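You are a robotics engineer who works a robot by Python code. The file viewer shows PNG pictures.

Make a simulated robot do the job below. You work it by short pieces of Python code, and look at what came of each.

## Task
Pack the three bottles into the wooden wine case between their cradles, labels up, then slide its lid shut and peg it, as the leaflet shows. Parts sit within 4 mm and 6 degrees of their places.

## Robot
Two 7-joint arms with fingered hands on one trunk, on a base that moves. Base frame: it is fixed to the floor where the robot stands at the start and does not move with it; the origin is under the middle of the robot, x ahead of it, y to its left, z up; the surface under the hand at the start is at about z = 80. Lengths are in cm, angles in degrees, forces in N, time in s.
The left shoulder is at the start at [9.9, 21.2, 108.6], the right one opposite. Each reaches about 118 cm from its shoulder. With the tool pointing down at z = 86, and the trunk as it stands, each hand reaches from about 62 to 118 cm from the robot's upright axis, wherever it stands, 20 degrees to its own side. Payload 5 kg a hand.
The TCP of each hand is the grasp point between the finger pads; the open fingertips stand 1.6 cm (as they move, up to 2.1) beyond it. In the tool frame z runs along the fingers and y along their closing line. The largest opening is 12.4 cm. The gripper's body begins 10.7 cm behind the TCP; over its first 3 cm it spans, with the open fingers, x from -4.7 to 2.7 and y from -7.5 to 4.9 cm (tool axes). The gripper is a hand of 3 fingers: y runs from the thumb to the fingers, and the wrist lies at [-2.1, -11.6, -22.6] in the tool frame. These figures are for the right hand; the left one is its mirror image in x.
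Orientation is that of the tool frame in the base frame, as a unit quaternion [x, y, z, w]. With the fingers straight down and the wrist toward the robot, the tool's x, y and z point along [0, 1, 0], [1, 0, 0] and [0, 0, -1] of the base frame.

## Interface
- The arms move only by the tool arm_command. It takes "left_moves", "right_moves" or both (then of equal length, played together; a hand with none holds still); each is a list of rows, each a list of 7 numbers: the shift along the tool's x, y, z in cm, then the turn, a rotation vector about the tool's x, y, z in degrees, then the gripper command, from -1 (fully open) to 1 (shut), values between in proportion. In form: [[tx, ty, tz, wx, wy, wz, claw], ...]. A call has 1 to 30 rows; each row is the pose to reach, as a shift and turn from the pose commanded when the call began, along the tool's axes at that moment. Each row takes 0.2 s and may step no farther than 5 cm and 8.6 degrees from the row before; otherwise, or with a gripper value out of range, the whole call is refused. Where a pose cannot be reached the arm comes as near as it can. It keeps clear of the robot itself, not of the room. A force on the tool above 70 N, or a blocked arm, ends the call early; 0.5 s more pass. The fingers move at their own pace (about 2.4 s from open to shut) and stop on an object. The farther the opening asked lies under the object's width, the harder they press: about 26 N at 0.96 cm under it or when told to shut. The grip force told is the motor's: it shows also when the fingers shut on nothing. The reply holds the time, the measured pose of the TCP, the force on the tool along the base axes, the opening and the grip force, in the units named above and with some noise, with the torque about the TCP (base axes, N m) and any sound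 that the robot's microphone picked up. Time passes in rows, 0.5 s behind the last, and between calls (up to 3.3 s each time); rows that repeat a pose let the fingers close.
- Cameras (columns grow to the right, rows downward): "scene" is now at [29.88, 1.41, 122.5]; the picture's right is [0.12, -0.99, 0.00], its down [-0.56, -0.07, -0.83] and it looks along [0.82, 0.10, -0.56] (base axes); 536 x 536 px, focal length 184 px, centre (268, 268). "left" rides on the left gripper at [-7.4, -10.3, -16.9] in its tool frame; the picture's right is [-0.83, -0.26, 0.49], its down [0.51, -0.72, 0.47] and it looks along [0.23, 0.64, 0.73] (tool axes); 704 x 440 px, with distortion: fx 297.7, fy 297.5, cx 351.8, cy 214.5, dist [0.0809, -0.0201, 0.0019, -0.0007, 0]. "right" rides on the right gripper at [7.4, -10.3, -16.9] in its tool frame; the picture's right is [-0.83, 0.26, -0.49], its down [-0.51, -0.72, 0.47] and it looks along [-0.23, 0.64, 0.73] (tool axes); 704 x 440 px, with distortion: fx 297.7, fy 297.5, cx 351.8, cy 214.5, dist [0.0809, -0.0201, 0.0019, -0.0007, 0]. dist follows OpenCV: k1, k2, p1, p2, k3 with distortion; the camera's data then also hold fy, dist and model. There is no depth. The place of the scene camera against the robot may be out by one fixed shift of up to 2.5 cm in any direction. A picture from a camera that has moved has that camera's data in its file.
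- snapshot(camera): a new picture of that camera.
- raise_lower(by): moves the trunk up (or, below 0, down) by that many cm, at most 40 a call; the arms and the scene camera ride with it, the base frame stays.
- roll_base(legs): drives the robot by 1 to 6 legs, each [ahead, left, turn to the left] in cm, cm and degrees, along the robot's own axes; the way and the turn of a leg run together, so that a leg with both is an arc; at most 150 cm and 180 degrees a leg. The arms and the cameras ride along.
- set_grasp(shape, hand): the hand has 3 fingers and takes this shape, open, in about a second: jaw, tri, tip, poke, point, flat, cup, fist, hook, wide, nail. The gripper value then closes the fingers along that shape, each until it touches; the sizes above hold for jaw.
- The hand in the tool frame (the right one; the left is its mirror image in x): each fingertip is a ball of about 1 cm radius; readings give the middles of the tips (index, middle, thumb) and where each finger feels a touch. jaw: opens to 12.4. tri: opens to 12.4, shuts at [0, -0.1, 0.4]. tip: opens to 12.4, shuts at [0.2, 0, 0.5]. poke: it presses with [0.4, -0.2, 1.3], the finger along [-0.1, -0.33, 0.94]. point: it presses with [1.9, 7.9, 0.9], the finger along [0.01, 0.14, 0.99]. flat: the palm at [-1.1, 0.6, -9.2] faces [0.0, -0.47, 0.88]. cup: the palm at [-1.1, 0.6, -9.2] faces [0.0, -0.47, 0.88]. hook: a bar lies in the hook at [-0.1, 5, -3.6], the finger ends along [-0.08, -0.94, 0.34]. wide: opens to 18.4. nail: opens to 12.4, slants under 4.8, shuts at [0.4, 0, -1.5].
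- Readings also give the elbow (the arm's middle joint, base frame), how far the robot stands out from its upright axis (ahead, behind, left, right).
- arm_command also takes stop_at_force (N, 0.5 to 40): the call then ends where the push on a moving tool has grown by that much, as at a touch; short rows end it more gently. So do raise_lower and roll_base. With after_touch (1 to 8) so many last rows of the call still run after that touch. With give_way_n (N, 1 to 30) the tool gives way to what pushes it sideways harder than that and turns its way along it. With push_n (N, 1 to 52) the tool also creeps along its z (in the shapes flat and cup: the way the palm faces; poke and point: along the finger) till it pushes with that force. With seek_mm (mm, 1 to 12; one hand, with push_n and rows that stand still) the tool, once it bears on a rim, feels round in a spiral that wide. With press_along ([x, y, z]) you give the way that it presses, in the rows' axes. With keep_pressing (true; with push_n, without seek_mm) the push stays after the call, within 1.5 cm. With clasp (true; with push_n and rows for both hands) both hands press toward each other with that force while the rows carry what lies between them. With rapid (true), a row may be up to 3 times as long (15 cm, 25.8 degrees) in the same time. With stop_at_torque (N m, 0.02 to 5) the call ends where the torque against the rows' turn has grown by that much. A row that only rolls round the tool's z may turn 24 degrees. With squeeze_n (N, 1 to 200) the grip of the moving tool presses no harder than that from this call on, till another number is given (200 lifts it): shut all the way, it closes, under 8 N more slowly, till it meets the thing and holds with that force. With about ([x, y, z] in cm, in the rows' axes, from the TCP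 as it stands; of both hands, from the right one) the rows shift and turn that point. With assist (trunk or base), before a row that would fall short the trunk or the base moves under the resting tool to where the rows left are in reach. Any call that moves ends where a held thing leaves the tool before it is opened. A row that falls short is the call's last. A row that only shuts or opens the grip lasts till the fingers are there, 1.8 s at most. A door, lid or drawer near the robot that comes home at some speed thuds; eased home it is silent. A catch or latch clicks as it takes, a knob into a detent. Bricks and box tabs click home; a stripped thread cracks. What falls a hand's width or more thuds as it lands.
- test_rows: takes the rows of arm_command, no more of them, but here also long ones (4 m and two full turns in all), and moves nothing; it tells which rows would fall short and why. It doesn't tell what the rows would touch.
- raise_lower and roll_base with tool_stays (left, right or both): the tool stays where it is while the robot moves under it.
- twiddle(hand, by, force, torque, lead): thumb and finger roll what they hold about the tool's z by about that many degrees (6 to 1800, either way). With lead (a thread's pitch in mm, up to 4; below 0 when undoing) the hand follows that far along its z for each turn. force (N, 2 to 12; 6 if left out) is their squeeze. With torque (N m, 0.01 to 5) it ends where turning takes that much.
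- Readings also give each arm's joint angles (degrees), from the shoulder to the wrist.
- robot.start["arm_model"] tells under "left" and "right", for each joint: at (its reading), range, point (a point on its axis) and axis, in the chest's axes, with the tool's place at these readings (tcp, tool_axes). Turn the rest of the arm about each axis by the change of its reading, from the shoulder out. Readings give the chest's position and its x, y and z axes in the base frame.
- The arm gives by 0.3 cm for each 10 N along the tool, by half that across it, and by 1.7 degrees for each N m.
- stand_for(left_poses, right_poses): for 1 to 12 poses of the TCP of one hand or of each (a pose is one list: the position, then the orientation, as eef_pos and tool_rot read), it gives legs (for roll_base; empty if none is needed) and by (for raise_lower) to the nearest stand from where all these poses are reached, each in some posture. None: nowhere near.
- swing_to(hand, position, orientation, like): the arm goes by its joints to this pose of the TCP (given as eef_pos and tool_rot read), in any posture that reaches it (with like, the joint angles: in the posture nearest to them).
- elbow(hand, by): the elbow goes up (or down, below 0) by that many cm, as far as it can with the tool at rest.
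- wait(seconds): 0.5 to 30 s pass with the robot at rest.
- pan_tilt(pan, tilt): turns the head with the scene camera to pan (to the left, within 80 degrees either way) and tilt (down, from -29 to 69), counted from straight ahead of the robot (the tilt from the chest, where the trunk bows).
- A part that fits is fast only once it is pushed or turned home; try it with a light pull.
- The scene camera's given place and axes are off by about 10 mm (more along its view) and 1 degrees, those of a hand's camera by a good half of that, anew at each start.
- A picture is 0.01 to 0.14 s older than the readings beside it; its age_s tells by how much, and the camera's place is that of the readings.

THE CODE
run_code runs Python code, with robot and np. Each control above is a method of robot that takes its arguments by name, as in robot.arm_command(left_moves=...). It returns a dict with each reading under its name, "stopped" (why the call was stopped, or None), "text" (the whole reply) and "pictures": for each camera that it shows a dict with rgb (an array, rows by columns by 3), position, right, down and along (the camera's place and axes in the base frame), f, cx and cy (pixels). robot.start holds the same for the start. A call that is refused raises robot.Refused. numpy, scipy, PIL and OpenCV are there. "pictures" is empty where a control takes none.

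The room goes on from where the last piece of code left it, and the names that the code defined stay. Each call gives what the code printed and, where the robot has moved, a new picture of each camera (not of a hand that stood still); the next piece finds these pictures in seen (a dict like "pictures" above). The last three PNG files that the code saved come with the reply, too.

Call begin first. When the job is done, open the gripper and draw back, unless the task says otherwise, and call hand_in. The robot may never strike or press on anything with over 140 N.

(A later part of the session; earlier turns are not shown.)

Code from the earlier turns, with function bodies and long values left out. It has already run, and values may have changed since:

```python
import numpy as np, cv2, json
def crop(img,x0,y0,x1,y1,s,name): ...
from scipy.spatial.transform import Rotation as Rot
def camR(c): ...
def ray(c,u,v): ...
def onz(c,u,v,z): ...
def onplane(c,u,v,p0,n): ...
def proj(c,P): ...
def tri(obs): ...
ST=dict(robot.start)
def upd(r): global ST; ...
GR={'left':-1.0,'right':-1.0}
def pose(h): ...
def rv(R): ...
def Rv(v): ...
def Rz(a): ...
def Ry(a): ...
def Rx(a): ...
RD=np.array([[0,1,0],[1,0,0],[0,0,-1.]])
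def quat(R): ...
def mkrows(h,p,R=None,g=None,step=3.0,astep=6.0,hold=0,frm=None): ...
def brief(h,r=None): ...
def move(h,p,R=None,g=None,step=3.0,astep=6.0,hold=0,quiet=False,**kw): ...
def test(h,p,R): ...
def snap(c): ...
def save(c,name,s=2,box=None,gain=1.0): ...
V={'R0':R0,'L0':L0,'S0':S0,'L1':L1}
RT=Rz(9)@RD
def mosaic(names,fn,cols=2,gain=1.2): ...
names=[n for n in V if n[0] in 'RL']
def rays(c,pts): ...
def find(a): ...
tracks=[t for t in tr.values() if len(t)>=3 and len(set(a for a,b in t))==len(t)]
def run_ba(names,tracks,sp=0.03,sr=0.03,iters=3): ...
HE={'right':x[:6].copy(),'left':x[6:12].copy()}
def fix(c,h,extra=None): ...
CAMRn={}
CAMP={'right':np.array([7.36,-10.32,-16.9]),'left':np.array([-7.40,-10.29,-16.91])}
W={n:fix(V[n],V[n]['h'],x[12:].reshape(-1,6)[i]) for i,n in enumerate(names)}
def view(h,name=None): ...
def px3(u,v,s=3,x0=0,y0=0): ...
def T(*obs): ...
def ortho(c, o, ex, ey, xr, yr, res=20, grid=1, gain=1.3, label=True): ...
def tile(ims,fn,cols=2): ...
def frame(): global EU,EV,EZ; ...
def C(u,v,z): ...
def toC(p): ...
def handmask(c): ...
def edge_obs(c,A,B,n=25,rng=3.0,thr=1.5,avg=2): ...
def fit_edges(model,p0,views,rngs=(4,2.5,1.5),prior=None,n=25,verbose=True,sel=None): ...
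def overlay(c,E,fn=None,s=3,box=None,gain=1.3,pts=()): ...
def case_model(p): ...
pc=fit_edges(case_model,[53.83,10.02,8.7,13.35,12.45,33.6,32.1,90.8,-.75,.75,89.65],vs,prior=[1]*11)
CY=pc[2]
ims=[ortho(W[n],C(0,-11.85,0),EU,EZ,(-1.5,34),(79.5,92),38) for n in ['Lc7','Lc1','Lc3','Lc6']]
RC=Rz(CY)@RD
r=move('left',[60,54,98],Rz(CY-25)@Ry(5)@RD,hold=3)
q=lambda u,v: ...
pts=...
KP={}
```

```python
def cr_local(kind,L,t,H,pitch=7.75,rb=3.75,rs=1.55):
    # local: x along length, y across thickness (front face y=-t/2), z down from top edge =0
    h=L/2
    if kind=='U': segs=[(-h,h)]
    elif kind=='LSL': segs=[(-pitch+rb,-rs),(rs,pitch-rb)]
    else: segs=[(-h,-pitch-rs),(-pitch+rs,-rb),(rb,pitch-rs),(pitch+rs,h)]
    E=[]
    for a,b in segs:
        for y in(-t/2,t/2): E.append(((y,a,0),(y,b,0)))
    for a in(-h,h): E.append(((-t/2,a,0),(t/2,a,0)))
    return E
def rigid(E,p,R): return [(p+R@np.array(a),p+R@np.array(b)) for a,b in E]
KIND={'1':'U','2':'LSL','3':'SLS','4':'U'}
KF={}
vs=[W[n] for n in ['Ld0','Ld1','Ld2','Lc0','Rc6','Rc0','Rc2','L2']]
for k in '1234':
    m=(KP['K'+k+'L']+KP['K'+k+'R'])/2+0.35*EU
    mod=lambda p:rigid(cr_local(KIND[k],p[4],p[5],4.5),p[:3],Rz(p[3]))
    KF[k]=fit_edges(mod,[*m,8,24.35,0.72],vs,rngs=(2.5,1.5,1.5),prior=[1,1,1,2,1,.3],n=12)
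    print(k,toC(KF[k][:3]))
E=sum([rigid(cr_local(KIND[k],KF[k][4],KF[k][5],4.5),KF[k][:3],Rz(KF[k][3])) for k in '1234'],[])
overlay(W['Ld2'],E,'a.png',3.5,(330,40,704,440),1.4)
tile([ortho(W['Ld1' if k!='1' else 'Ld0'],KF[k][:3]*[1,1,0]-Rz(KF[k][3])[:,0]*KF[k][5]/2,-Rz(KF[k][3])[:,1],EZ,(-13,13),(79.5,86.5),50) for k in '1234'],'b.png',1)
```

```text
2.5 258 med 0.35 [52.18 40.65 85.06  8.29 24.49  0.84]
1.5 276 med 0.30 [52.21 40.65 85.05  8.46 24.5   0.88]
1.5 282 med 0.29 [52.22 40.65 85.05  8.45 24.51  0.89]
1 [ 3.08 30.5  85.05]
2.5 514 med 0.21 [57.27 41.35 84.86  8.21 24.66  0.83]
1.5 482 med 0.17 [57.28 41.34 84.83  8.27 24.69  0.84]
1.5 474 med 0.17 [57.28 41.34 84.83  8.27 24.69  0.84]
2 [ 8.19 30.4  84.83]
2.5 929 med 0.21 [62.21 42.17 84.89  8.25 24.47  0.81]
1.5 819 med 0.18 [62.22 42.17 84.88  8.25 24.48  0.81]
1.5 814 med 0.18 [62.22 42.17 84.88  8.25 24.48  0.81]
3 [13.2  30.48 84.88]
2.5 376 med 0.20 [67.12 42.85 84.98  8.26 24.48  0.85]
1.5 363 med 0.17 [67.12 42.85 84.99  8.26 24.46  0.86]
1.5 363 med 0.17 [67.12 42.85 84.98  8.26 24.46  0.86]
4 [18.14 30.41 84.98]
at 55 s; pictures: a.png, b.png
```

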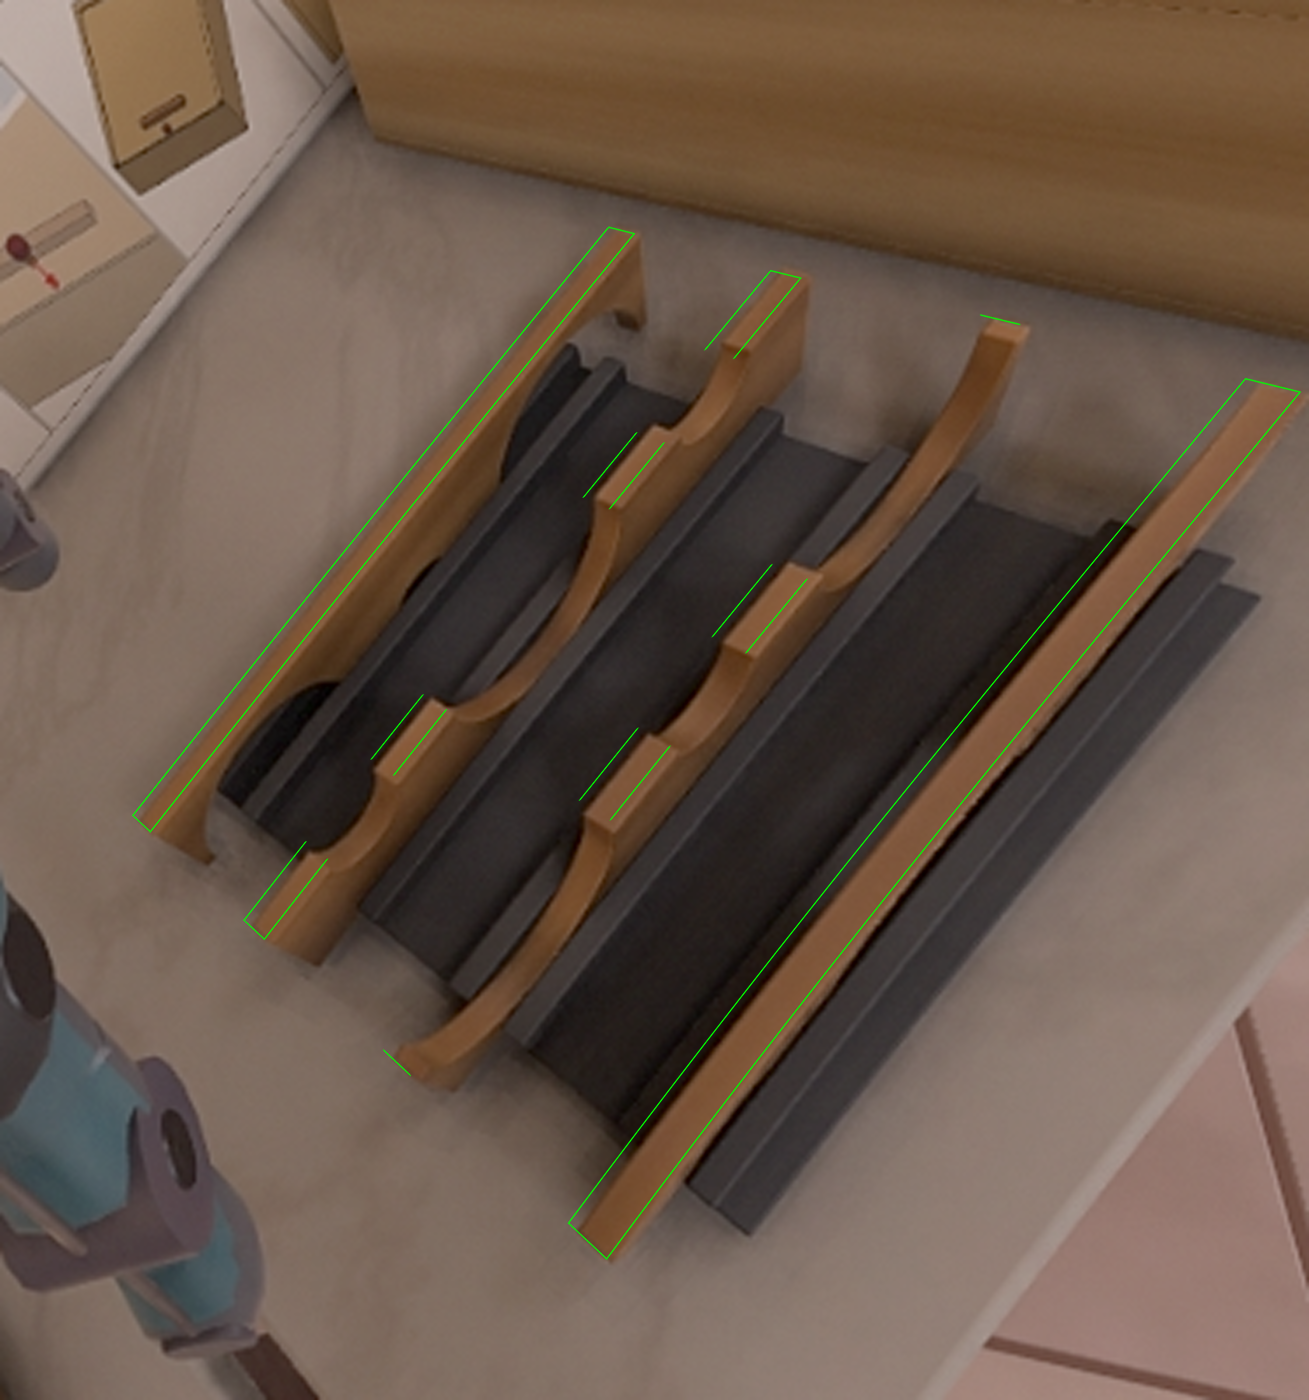

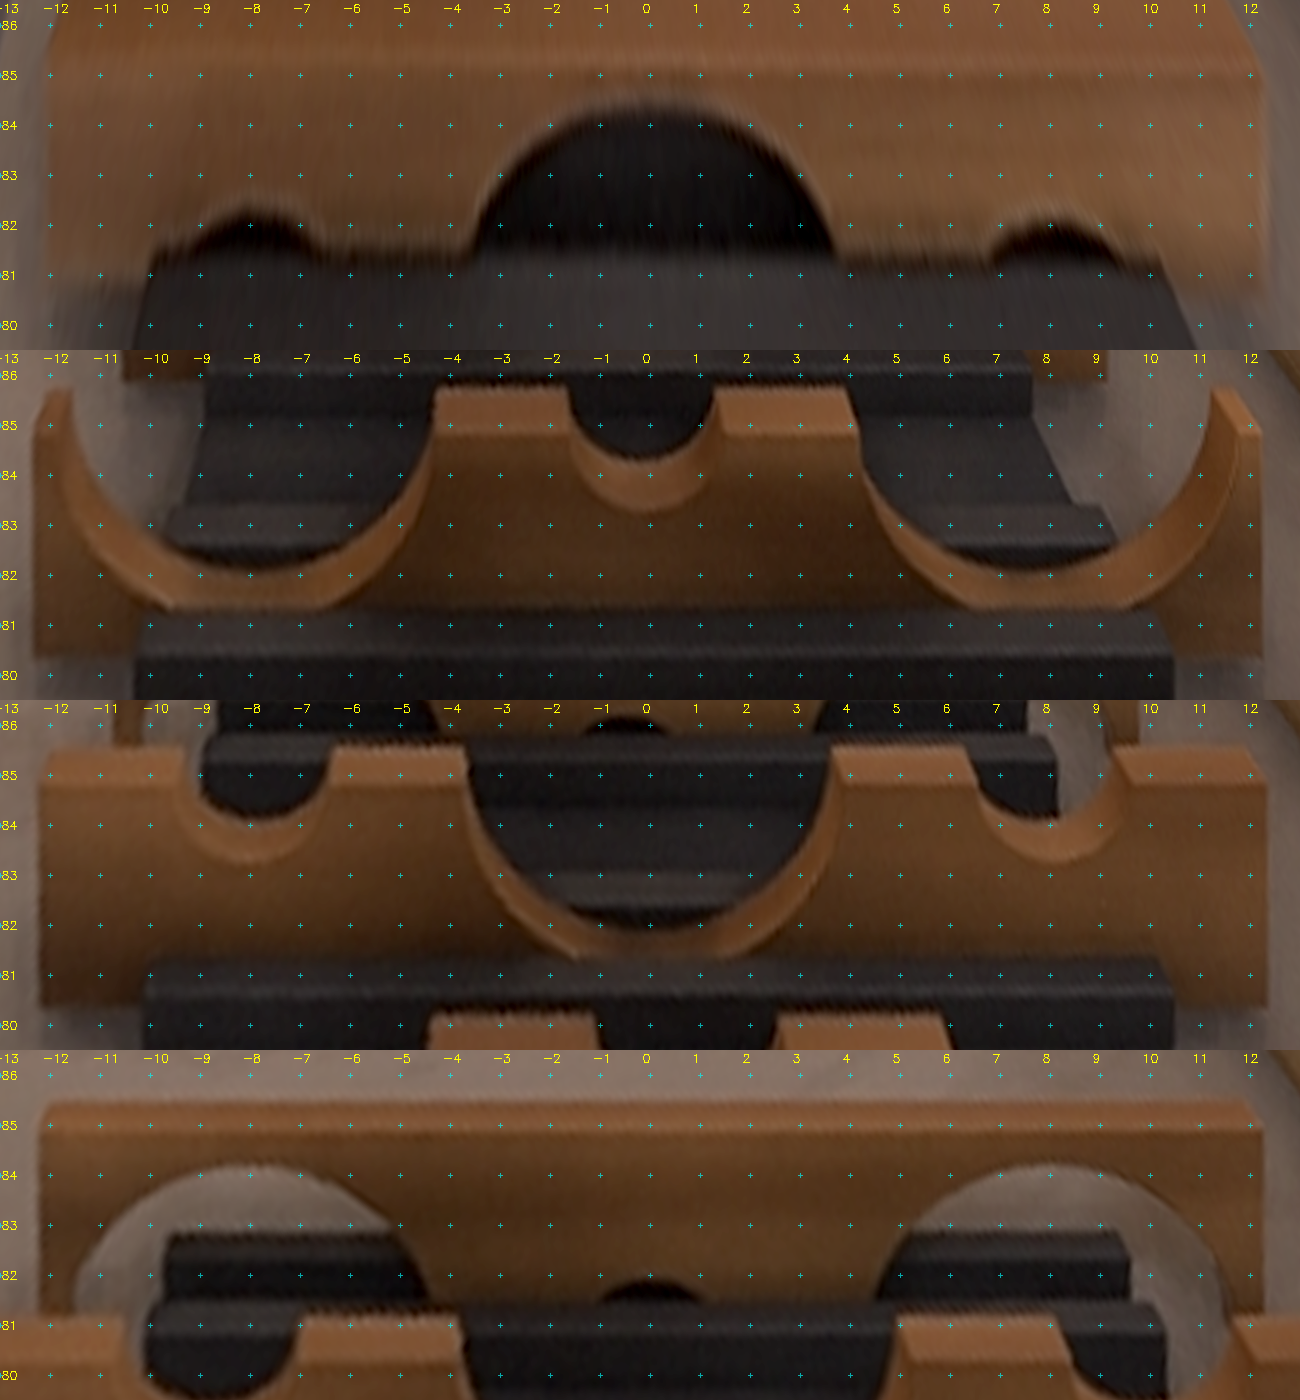

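```python
c0=W['Ld2']; print(c0['position'],c0['age_s'])
def shift(a,b,box):
    g=lambda c:cv2.cvtColor(c['rgb'][box[1]:box[3],box[0]:box[2]],cv2.COLOR_RGB2GRAY).astype(np.float32)
    return cv2.phaseCorrelate(g(a),g(b))[0]
for i in range(5):
    c=view('left'); print(ST['time_s'],c['position'],c['age_s'],rv(camR(c)@camR(c0).T),np.round(shift(c0,c,(400,100,700,400)),2),proj(c,KP['K2R'])-proj(c0,KP['K2R']),ST['left_eef_pos'],c['tp'])
    if i==2: upd(robot.wait(seconds=1))
_=overlay(c,E,'a.png',3.5,(330,40,704,440),1.4)
```

```text
[ 49.54  49.44 114.98] 0.034
55.1 [ 49.54  49.44 114.98] 0.034 [0. 0. 0.] [-0.    0.01] [0. 0.] [60.12, 53.97, 97.96] [59.93 53.82 97.94]
55.1 [ 49.54  49.44 114.98] 0.034 [0. 0. 0.] [-0.  0.] [0. 0.] [60.12, 53.97, 97.96] [59.93 53.82 97.94]
55.1 [ 49.54  49.44 114.98] 0.034 [0. 0. 0.] [-0.01  0.02] [0. 0.] [60.12, 53.97, 97.96] [59.93 53.82 97.94]
56.1 [ 49.5   49.45 114.99] 0.032 [ 0.   -0.03  0.03] [-0.05 -0.21] [-0.08 -0.09] [60.08, 53.99, 97.98] [59.9  53.83 97.95]
56.1 [ 49.5   49.45 114.99] 0.032 [ 0.   -0.03  0.03] [-0.05 -0.19] [-0.08 -0.09] [60.08, 53.99, 97.98] [59.9  53.83 97.95]
at 56 s; pictures: scene, a.png
```

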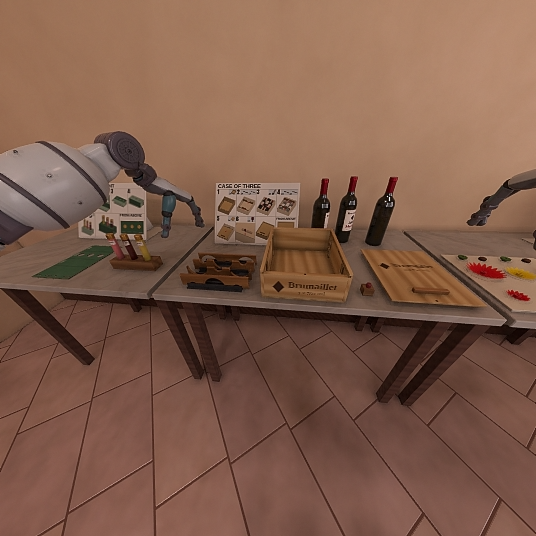

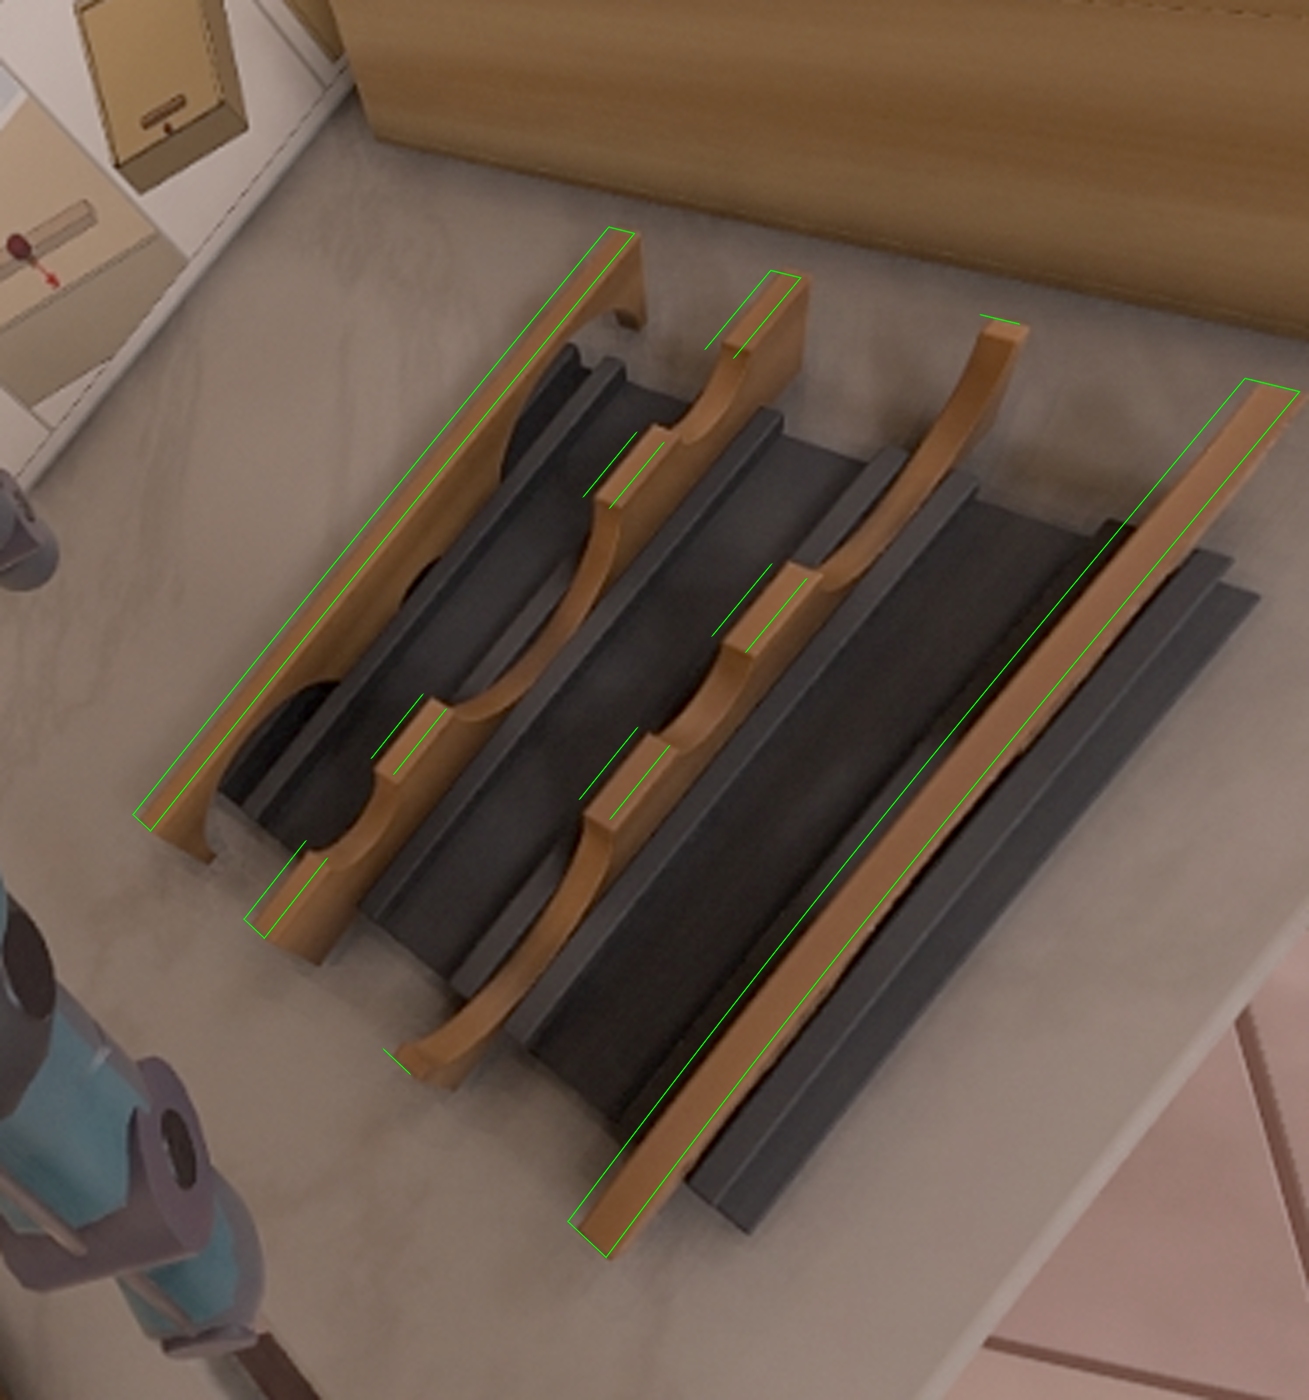

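```python
x2,X2=run_ba(names,tracks,0.25,0.25,4)
pv=x2[12:].reshape(-1,6)
for i,n in enumerate(names):
    c=V[n]
    if 'tp' not in c: continue
    h=c['h']; R=camR(c); Rn=R@Rv(pv[i,3:]); pn=c['position']+R@pv[i,:3]
    tRc=R@CAMRn[h].T; tpc=c['position']-tRc@CAMP[h]
    tRn=Rn@CAMRn[h].T; tpn=pn-tRn@CAMP[h]
    print(n,'BA-cam',tpn-tpc,rv(tRn@tRc.T),' eef-cam',c['tp']-tpc,rv(c['tR']@tRc.T))
print(r['text'])
```

```text
0 0.36295918523875514 [ 0.19  0.16 -0.33  0.32 -0.09  0.39 -0.02  0.22  0.55 -0.21 -0.22  0.26]
1 0.23265484542283105 [ 0.12  0.2  -0.35  0.37  0.    0.46  0.06  0.24  0.59 -0.21 -0.36  0.35]
2 0.20035163471355913 [ 0.11  0.21 -0.35  0.38  0.01  0.48  0.08  0.25  0.59 -0.2  -0.38  0.39]
3 0.18416734544847962 [ 0.11  0.22 -0.36  0.38  0.01  0.49  0.09  0.25  0.59 -0.2  -0.39  0.4 ]
sd [0.19 0.19 0.17 0.16 0.13 0.15 0.19 0.19 0.19 0.15 0.16 0.17]
Rc0 BA-cam [-0.1  -0.    0.03] [-0.07 -0.01  0.01]  eef-cam [-0.12 -0.08  0.05] [-0.09 -0.09  0.03]
Rc1 BA-cam [-0.12 -0.01  0.09] [-0.06  0.    0.04]  eef-cam [0.05 0.11 0.14] [-0.15  0.02 -0.03]
Rc2 BA-cam [0.02 0.02 0.  ] [-0.01 -0.08  0.02]  eef-cam [-0.02 -0.05 -0.08] [ 0.15 -0.06  0.03]
Rc3 BA-cam [ 0.01 -0.05 -0.04] [ 0.03  0.03 -0.05]  eef-cam [0.06 0.04 0.01] [ 0.04  0.   -0.04]
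Rc4 BA-cam [ 0.08  0.08 -0.03] [-0.   -0.    0.03]  eef-cam [ 0.08  0.04 -0.13] [ 0.01 -0.08  0.01]
Rc5 BA-cam [0.   0.06 0.08] [ 0.01 -0.05 -0.08]  eef-cam [0.09 0.1  0.14] [-0.05 -0.02 -0.08]
Rc6 BA-cam [ 0.   -0.01  0.02] [ 0.07  0.06 -0.05]  eef-cam [ 0.09 -0.02  0.06] [0.08 0.15 0.09]
Rc7 BA-cam [ 0.   -0.05 -0.04] [-0.05  0.04 -0.04]  eef-cam [ 0.12  0.03 -0.1 ] [-0.11  0.06 -0.08]
Rc8 BA-cam [ 0.02 -0.01  0.01] [ 0.01 -0.01  0.02]  eef-cam [ 0.04 -0.02 -0.1 ] [0.   0.13 0.06]
Lc0 BA-cam [-0.15 -0.06  0.05] [-0.08  0.01 -0.01]  eef-cam [-0.15  0.05  0.09] [-0.04  0.03  0.01]
Lc1 BA-cam [0.04 0.02 0.02] [-0.05 -0.05  0.03]  eef-cam [-0.   -0.01  0.08] [-0.04 -0.02  0.08]
Lc2 BA-cam [ 0.01 -0.02 -0.03] [-0.03  0.03 -0.01]  eef-cam [ 0.1   0.02 -0.02] [-0.07  0.14 -0.02]
Lc3 BA-cam [ 0.09 -0.05  0.01] [ 0.04 -0.04 -0.03]  eef-cam [ 0.03 -0.08  0.  ] [ 0.11 -0.07 -0.01]
Lc4 BA-cam [-0.05  0.04  0.07] [0.04 0.02 0.07]  eef-cam [-0.13  0.09 -0.03] [-0.1   0.09  0.06]
Lc5 BA-cam [-0.05  0.11  0.05] [ 0.05 -0.    0.04]  eef-cam [-0.06  0.16  0.08] [ 0.09 -0.05  0.  ]
Lc6 BA-cam [ 0.06 -0.03 -0.03] [-0.07 -0.03 -0.05]  eef-cam [ 0.1  -0.08 -0.1 ] [-0.06 -0.06  0.02]
Lc7 BA-cam [ 0.01 -0.01  0.02] [-0.02 -0.06 -0.02]  eef-cam [-0.02  0.15 -0.11] [-0.02 -0.08 -0.02]
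time_s: 55.1
left_eef_pos: [60.12, 53.97, 97.96]
left_tool_rot: [0.799, 0.6, -0.026, -0.032]
left_force: [0.1, 0.4, 0.9]
left_mean force: [0.34, 0.01, 0.25]
left_ft_torque: [0.0, 0.03, 0.02]
left_opening: 12.4
left_grip_force: 0.0
left_shape: jaw
left_fingertips: [[-0.95, 7.17, 0.35], [1.6, 7.25, 0.47], [0.03, -7.14, 0.18]]
left_joint angles: [117.1, 53.9, -61.1, 80.7, 81.8, -78.3, -1.3]
left_elbow: [10.2, 65.7, 106.58]
right_eef_pos: [62.03, -33.96, 103.9]
right_tool_rot: [0.608, 0.794, -0.001, 0.001]
right_force: [-0.3, 0.0, 0.5]
right_mean force: [-0.13, 0.05, 0.15]
right_ft_torque: [-0.03, 0.04, 0.0]
right_opening: 12.36
right_grip_force: 0.2
right_shape: jaw
right_fingertips: [[0.88, 7.12, 0.45], [-1.61, 7.19, 0.5], [-0.07, -7.2, 0.2]]
right_joint angles: [121.4, 74.1, -63.4, 99.3, 80.5, -77.2, 18.2]
right_elbow: [15.43, -58.87, 109.72]
left joints allow a turn about the tool's z of: [80.0, -160.0]
trunk travel left (down, up): [-28.3, 28.1]
robot x, y, heading: [-20.38, 2.4, 9.2]
stands out: [97.8, 29.6, 66.8, 74.5]
chest position: [-12.36, 3.67, 110.48]
chest axes: [[0.8006, 0.1272, -0.5856], [-0.1568, 0.9876, 0.0002], [0.5783, 0.0917, 0.8106]]
head pan, tilt: [6.7, 34.1]
at 56 s; pictures: none, as the robot has not moved
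```

```python
def fix(c,h,extra=None,eef=None):
    c=dict(c); R=Rot.from_matrix(camR(c)).as_matrix(); p=np.array(c['position'])
    tR=R@CAMRn[h].T; tp=p-tR@CAMP[h]
    if eef is not None:
        tp=(tp+eef[0])/2; tR=tR@Rv(rv(tR.T@eef[1])/2)
    return camat(h,tp,tR,c)
def camat(h,tp,tR,c=None):
    c=dict(c) if c is not None else {k:V['R0'][k] for k in('f','fy','cx','cy','dist')}
    R=tR@CAMRn[h]; d=HE[h]
    c['position']=tp+tR@CAMP[h]+R@d[:3]; c['right'],c['down'],c['along']=(R@Rv(d[3:])).T
    c['h']=h; c['tp']=np.array(tp); c['tR']=tR
    return c
def view(h,name=None):
    c=snap(h); c=fix(c,h,eef=pose(h))
    if name: W[name]=c
    return c
pl=np.array([56,32,106.]); Rl=RC
best=None
for p,R in [([58,2,104],Rz(65)@Ry(-40)@RD),([60,4,102],Rz(60)@Ry(-45)@RD),([62,8,102],Rz(65)@Ry(-55)@RD)]:
    c=camat('right',np.array(p,float),R); print(c['position'],proj(c,[pl,pl+[0,0,12],pl+[-12,0,22]]).tolist()); print(test('right',p,R)[:200])
```

```text
[ 43.31 -12.28 110.14] [[255.4445448839158, 135.78769110240182], [298.3980464812443, 58.15855888533153], [250.27567289385237, -115.69943269301467]]
every row is in reach
right fingertips at the last pose, as now bent (base frame): [[59.5, 7.5, 108.2], [61.8, 6.5, 108.2], [55.7, -3.0, 99.2]]
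[ 43.9   -9.34 106.45] [[227.92436223315983, 121.54945126527444], [275.76313295434943, 36.48729611934499], [220.9905247454515, -167.95226563416736]]
every row is in reach
right fingertips at the last pose, as now bent (base frame): [[61.8, 9.0, 106.7], [64.0, 7.8, 106.7], [57.5, -0.4, 96.7]]
[ 46.92  -7.13 102.98] [[223.52943878060447, 152.2857270834145], [274.7784291881313, 70.90539882854108], [226.06461634579455, -105.44497962037758]]
every row is in reach
right fingertips at the last pose, as now bent (base frame): [[63.0, 12.3, 107.6], [65.3, 11.4, 107.6], [60.3, 4.3, 96.0]]
at 56 s; pictures: scene
```

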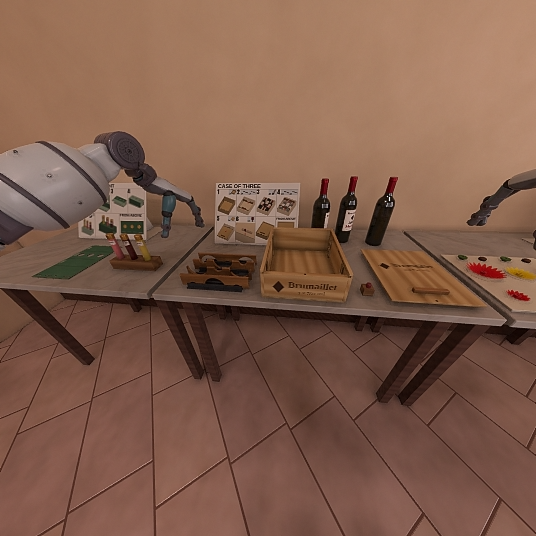

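```python
def gopen(w): return float(np.clip(1-2*w/12.4,-1,1))
def grip(h,g,n=3,**kw):
    GR[h]=g
    return upd(robot.arm_command(**{h+'_moves':[[0,0,0,0,0,0,g]]*n},**kw))
move('left',[54,45,102],RC)
move('left',[52,26,100],RC)
move('right',[58,-20,112],RT)
move('right',[64,8,112],Rz(70)@Ry(-45)@RD,hold=2)
ims=[]
for w in (0.8,3,7.4):
    r=grip('left',gopen(w),6); print(w,ST['left_opening'],ST['left_fingertips'])
    c=view('right','H%g'%w); p,R=pose('left'); c['lp']=(p,R)
    ims.append(ortho(c,p,R[:,1],-R[:,2],(-16,10),(-3,26),18,gain=1.6))
tile(ims,'a.png',3)
```

```text
left t 57.6 p [ 54.18  44.95 102.08] F [-0.7, -1.0, 0.2] T [-0.02, 0.0, 0.0] open 12.4 gf 0.1 stop: None
   err [ 0.18 -0.05  0.08] [ 0.35 -0.3   0.35]
left t 59.4 p [51.77 26.07 99.83] F [0.0, -0.7, -0.2] T [0.04, -0.02, -0.01] open 12.4 gf 0.0 stop: None
   err [-0.23  0.07 -0.17] [ 0.21  0.42 -0.29]
right t 61.3 p [ 57.99 -20.09 111.96] F [0.3, 1.1, -0.6] T [0.01, 0.0, 0.02] open 12.36 gf 0.0 stop: None
   err [-0.01 -0.09 -0.04] [ 0.11 -0.4   0.08]
right t 64.7 p [ 63.92   8.06 111.81] F [0.2, -0.5, 0.3] T [0.02, -0.02, -0.03] open 12.36 gf 0.1 stop: None
   err [-0.08  0.06 -0.19] [-0.05  0.28 -0.21]
0.8 0.75 [[-0.77, 1.31, 0.49], [1.49, 1.29, 0.51], [-0.02, -1.56, 0.48]]
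3 2.78 [[-0.85, 2.41, 0.52], [1.5, 2.45, 0.51], [0.01, -2.53, 0.33]]
7.4 7.12 [[-0.78, 4.56, 0.45], [1.55, 4.57, 0.5], [0.13, -4.67, 0.35]]
at 73 s; pictures: scene, right, left, a.png
```

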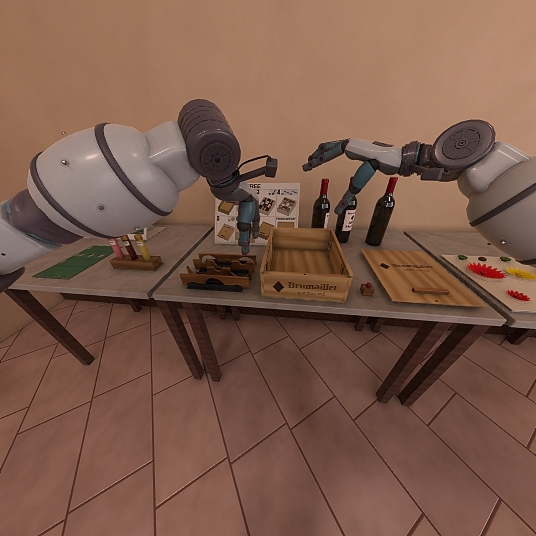

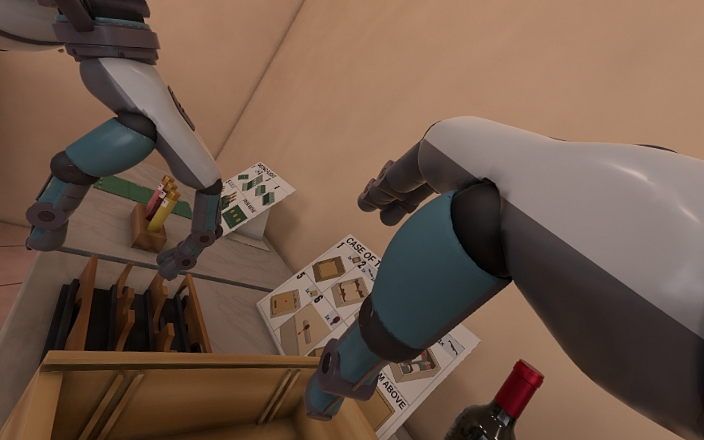

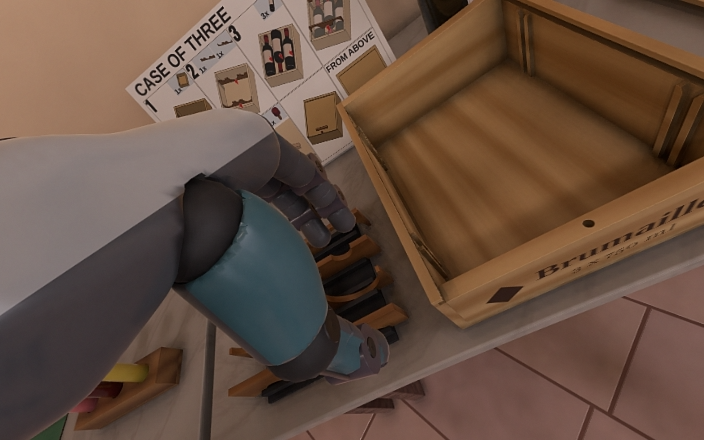

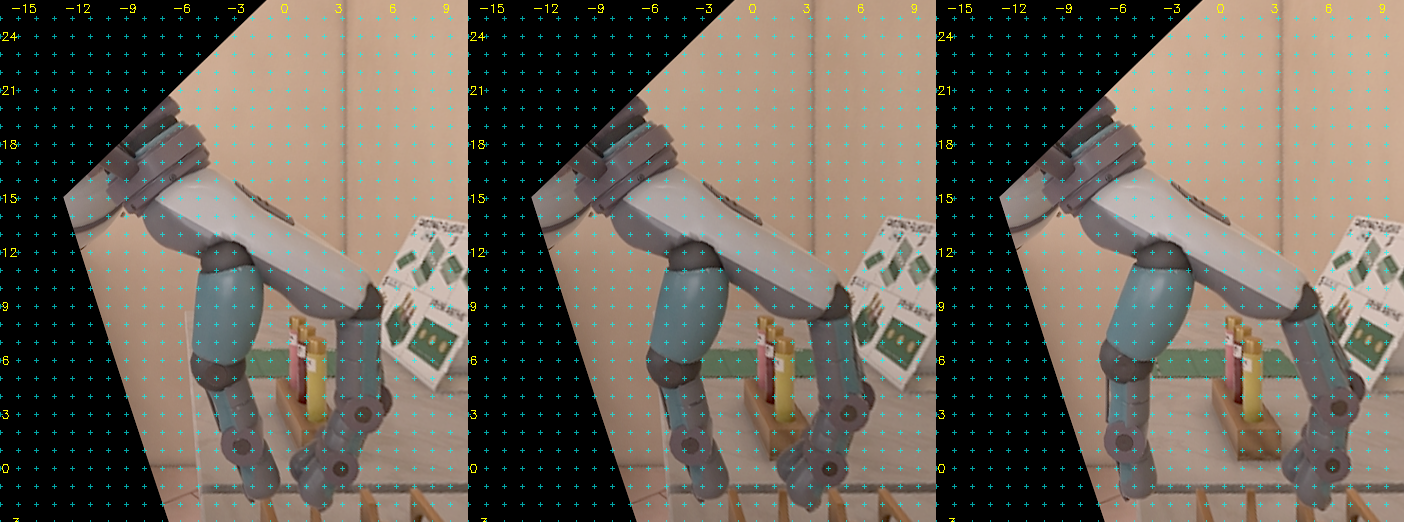

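```python
move('left',[52,24,110],RC)
move('right',[66,11,109],Rz(70)@Ry(-48)@RD,hold=2)
ims=[]
def prof(lbl):
    c=view('right','H'+lbl); p,R=pose('left'); c['lp']=(p,R)
    print(lbl,ST['left_opening'],ST['left_fingertips'],'cam in tool',R.T@(c['position']-p))
    im=ortho(c,p,R[:,1],-R[:,2],(-8.5,9),(-3,14),26,gain=1.7); cv2.putText(im,lbl,(200,40),0,0.7,(255,255,255),2); ims.append(im)
for w in (7.4,3,0.8):
    grip('left',gopen(w),4); prof('jaw%g'%w)
for sh in ('tri','tip','nail'):
    upd(robot.set_grasp(shape=sh,hand='left'))
    for w in (3,0.8):
        grip('left',gopen(w),4); prof(sh+'%g'%w)
upd(robot.set_grasp(shape='jaw',hand='left')); GR['left']=-1
tile(ims,'a.png',3)
```

```text
left t 74.0 p [ 52.    23.89 109.9 ] F [-0.6, -0.9, -0.1] T [-0.03, 0.03, 0.01] open 7.12 gf 0.0 stop: None
   err [ 0.   -0.11 -0.1 ] [0.37 0.43 0.35]
right t 75.1 p [ 65.8   11.19 109.11] F [0.5, -0.7, 0.4] T [-0.06, -0.01, 0.03] open 12.36 gf 0.0 stop: None
   err [-0.2   0.19  0.11] [-0.12 -0.25  0.21]
jaw7.4 7.12 [[-0.78, 4.56, 0.45], [1.55, 4.57, 0.5], [0.01, -4.65, 0.42]] cam in tool [-28.69  -4.33  -2.7 ]
jaw3 3.06 [[-0.83, 2.54, 0.53], [1.42, 2.35, 0.51], [0.02, -2.61, 0.31]] cam in tool [-28.68  -4.33  -2.69]
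jaw0.8 0.71 [[-0.81, 1.27, 0.5], [1.53, 1.38, 0.47], [-0.06, -1.46, 0.51]] cam in tool [-28.68  -4.33  -2.69]
tri3 3.02 [[-1.2, 2.34, 0.44], [1.17, 2.47, 0.48], [-0.01, -2.49, 0.24]] cam in tool [-28.68  -4.33  -2.69]
tri0.8 0.74 [[-1.19, 1.37, 0.55], [1.19, 1.33, 0.43], [0.01, -1.32, 0.4]] cam in tool [-28.68  -4.33  -2.69]
tip3 2.92 [[-0.24, 2.46, 0.52], [1.21, -0.33, -5.61], [0.06, -2.61, 0.31]] cam in tool [-28.68  -4.33  -2.69]
tip0.8 0.77 [[-0.33, 1.43, 0.44], [1.34, -0.33, -5.64], [0.04, -1.49, 0.43]] cam in tool [-28.68  -4.33  -2.69]
nail3 2.97 [[-0.38, 2.52, -1.4], [1.3, -0.39, -5.55], [-0.34, -2.58, -1.57]] cam in tool [-28.68  -4.33  -2.69]
nail0.8 0.8 [[-0.56, 1.39, -1.51], [1.34, -0.36, -5.66], [-0.3, -1.48, -1.6]] cam in tool [-28.69  -4.33  -2.69]
at 98 s; pictures: scene, right, left, a.png
```

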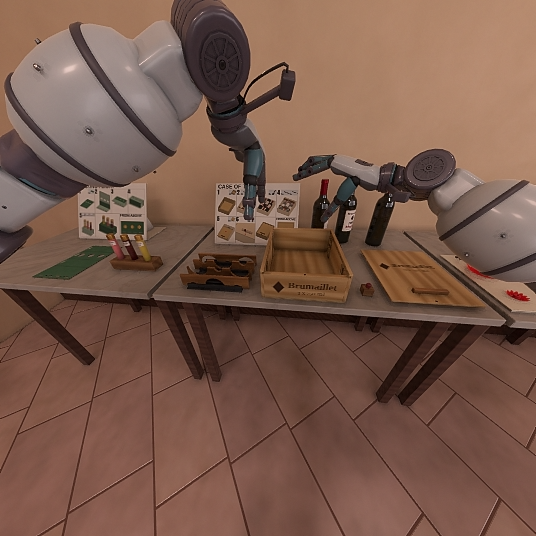

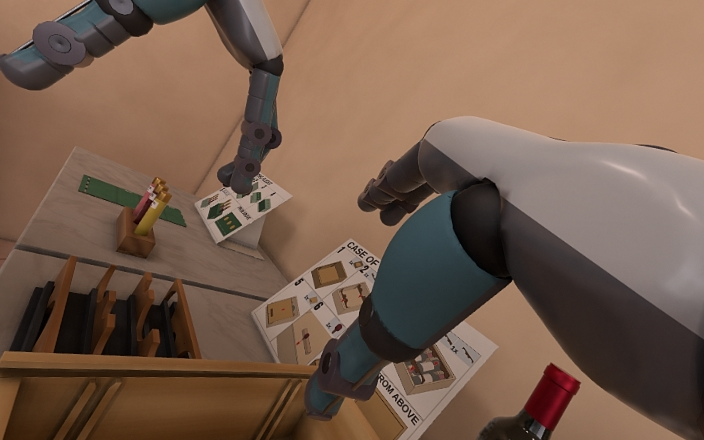

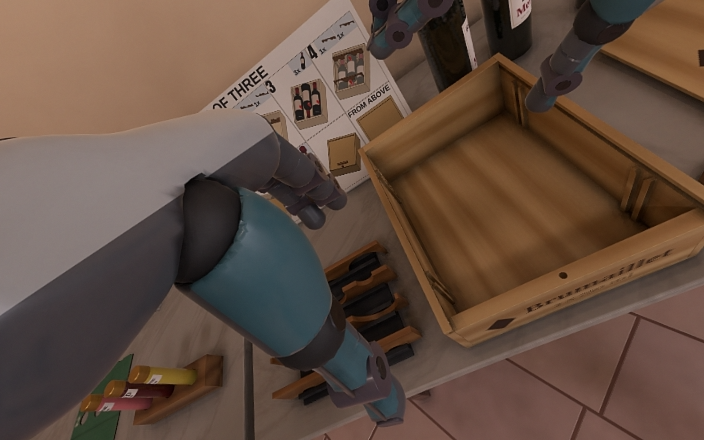

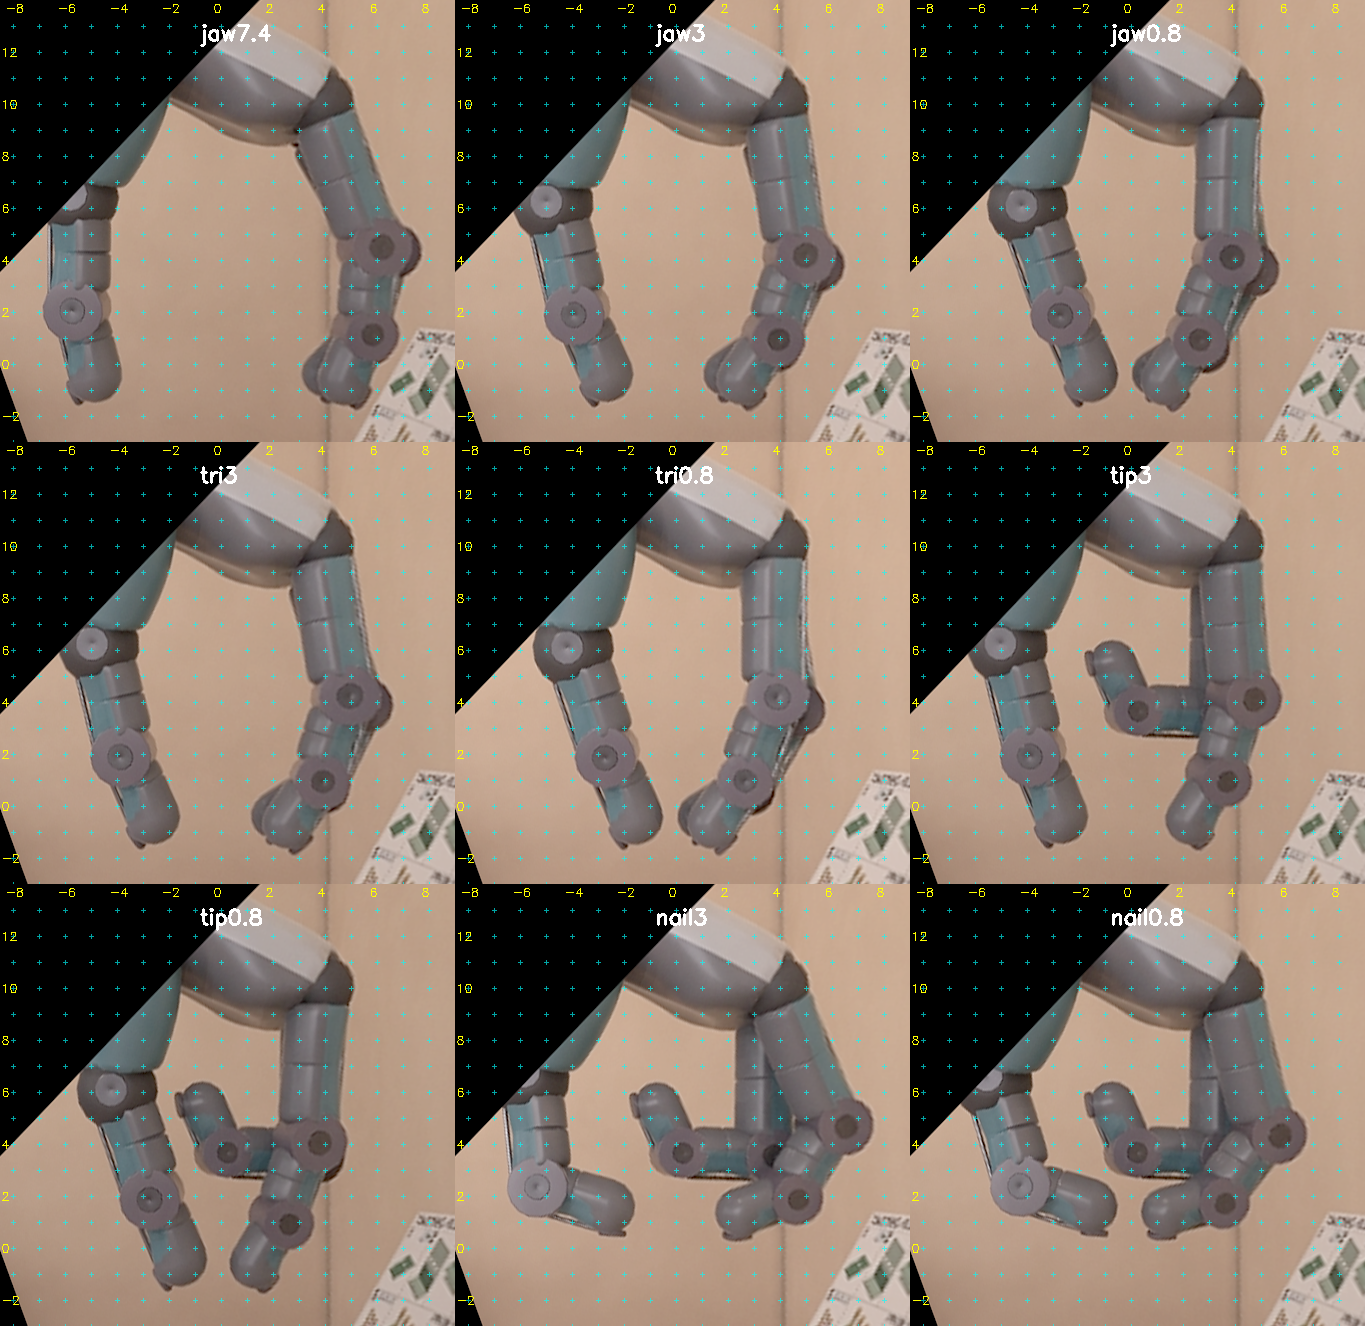

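```python
def rel(h,d=(0,0,0),w=(0,0,0),n=None,g=None,hold=0,about=None,step=1.0,astep=3.0,quiet=False,**kw):
    # d, w in world axes; about: world point
    p,R=pose(h); d=R.T@np.array(d,float); w=R.T@np.array(w,float)
    if g is not None: GR[h]=g
    if n is None: n=int(max(1,np.ceil(np.linalg.norm(d)/step),np.ceil(np.linalg.norm(w)/astep)))
    rows=[[float(x) for x in list(d*i/n)+list(w*i/n)+[GR[h]]] for i in range(1,n+1)]; rows+=[rows[-1]]*hold
    if about is not None: kw['about']=[float(x) for x in R.T@(np.array(about)-p)]
    r=upd(robot.arm_command(**{h+'_moves':rows},**kw))
    if not quiet: brief(h,r)
    return r
def extra(r):
    for l in r['text'].split('\n'):
        k=l.split(':')[0]
        if not any(k.endswith(s) for s in('eef_pos','tool_rot','_force','ft_torque','opening','shape','joint angles','elbow','time_s','up)','heading','stands out','chest position','chest axes','tilt','z of')): print('  |',l)
move('right',[60,-14,110],Rz(30)@RD)
move('right',[62,-14,101],Rz(30)@Ry(-5)@RD)
upd(robot.set_grasp(shape='tri',hand='left'))
k2=KF['2']; RK=Rz(8.27)@RD
move('left',k2[:3]+[0,0,18],RK,g=gopen(2.0))
r=move('left',k2[:3]+[0,0,3.0],RK,hold=3); extra(r)
c=view('left','Le0')
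_=overlay(c,E,'a.png',3.5,(330,40,704,440),1.5,pts=[pose('left')[0]+pose('left')[1]@np.array(t) for t in ST['left_fingertips']])
```

```text
right t 100.4 p [ 60.08 -14.24 109.83] F [0.6, -0.4, -0.4] T [0.03, -0.02, -0.02] open 12.36 gf 0.1 stop: None
   err [ 0.08 -0.24 -0.17] [ 0.37  0.18 -0.  ]
right t 101.8 p [ 62.08 -13.99 101.03] F [0.3, 0.5, -0.2] T [0.0, 0.02, -0.03] open 12.36 gf 0.0 stop: None
   err [0.08 0.01 0.03] [-0.41 -0.06  0.18]
left t 105.2 p [ 57.45  41.36 103.  ] F [0.1, -0.1, 0.7] T [0.03, -0.02, 0.01] open 2.29 gf 0.0 stop: None
   err [0.17 0.02 0.17] [-0.09  0.08  0.01]
left t 107.2 p [57.18 41.4  87.72] F [-0.3, 0.5, 1.1] T [-0.02, -0.01, 0.03] open 2.08 gf 0.0 stop: None
   err [-0.1   0.06 -0.11] [-0.09  0.07 -0.57]
  | left_mean force: [0.33, 0.21, 0.09]
  | left_fingertips: [[-1.15, 2.01, 0.5], [1.34, 1.95, 0.56], [0.04, -2.11, 0.31]]
  | right_mean force: [-0.16, -0.07, -0.1]
  | right_fingertips: [[0.88, 7.12, 0.45], [-1.61, 7.19, 0.5], [-0.07, -7.2, 0.2]]
at 107 s; pictures: scene, right, left, a.png
```

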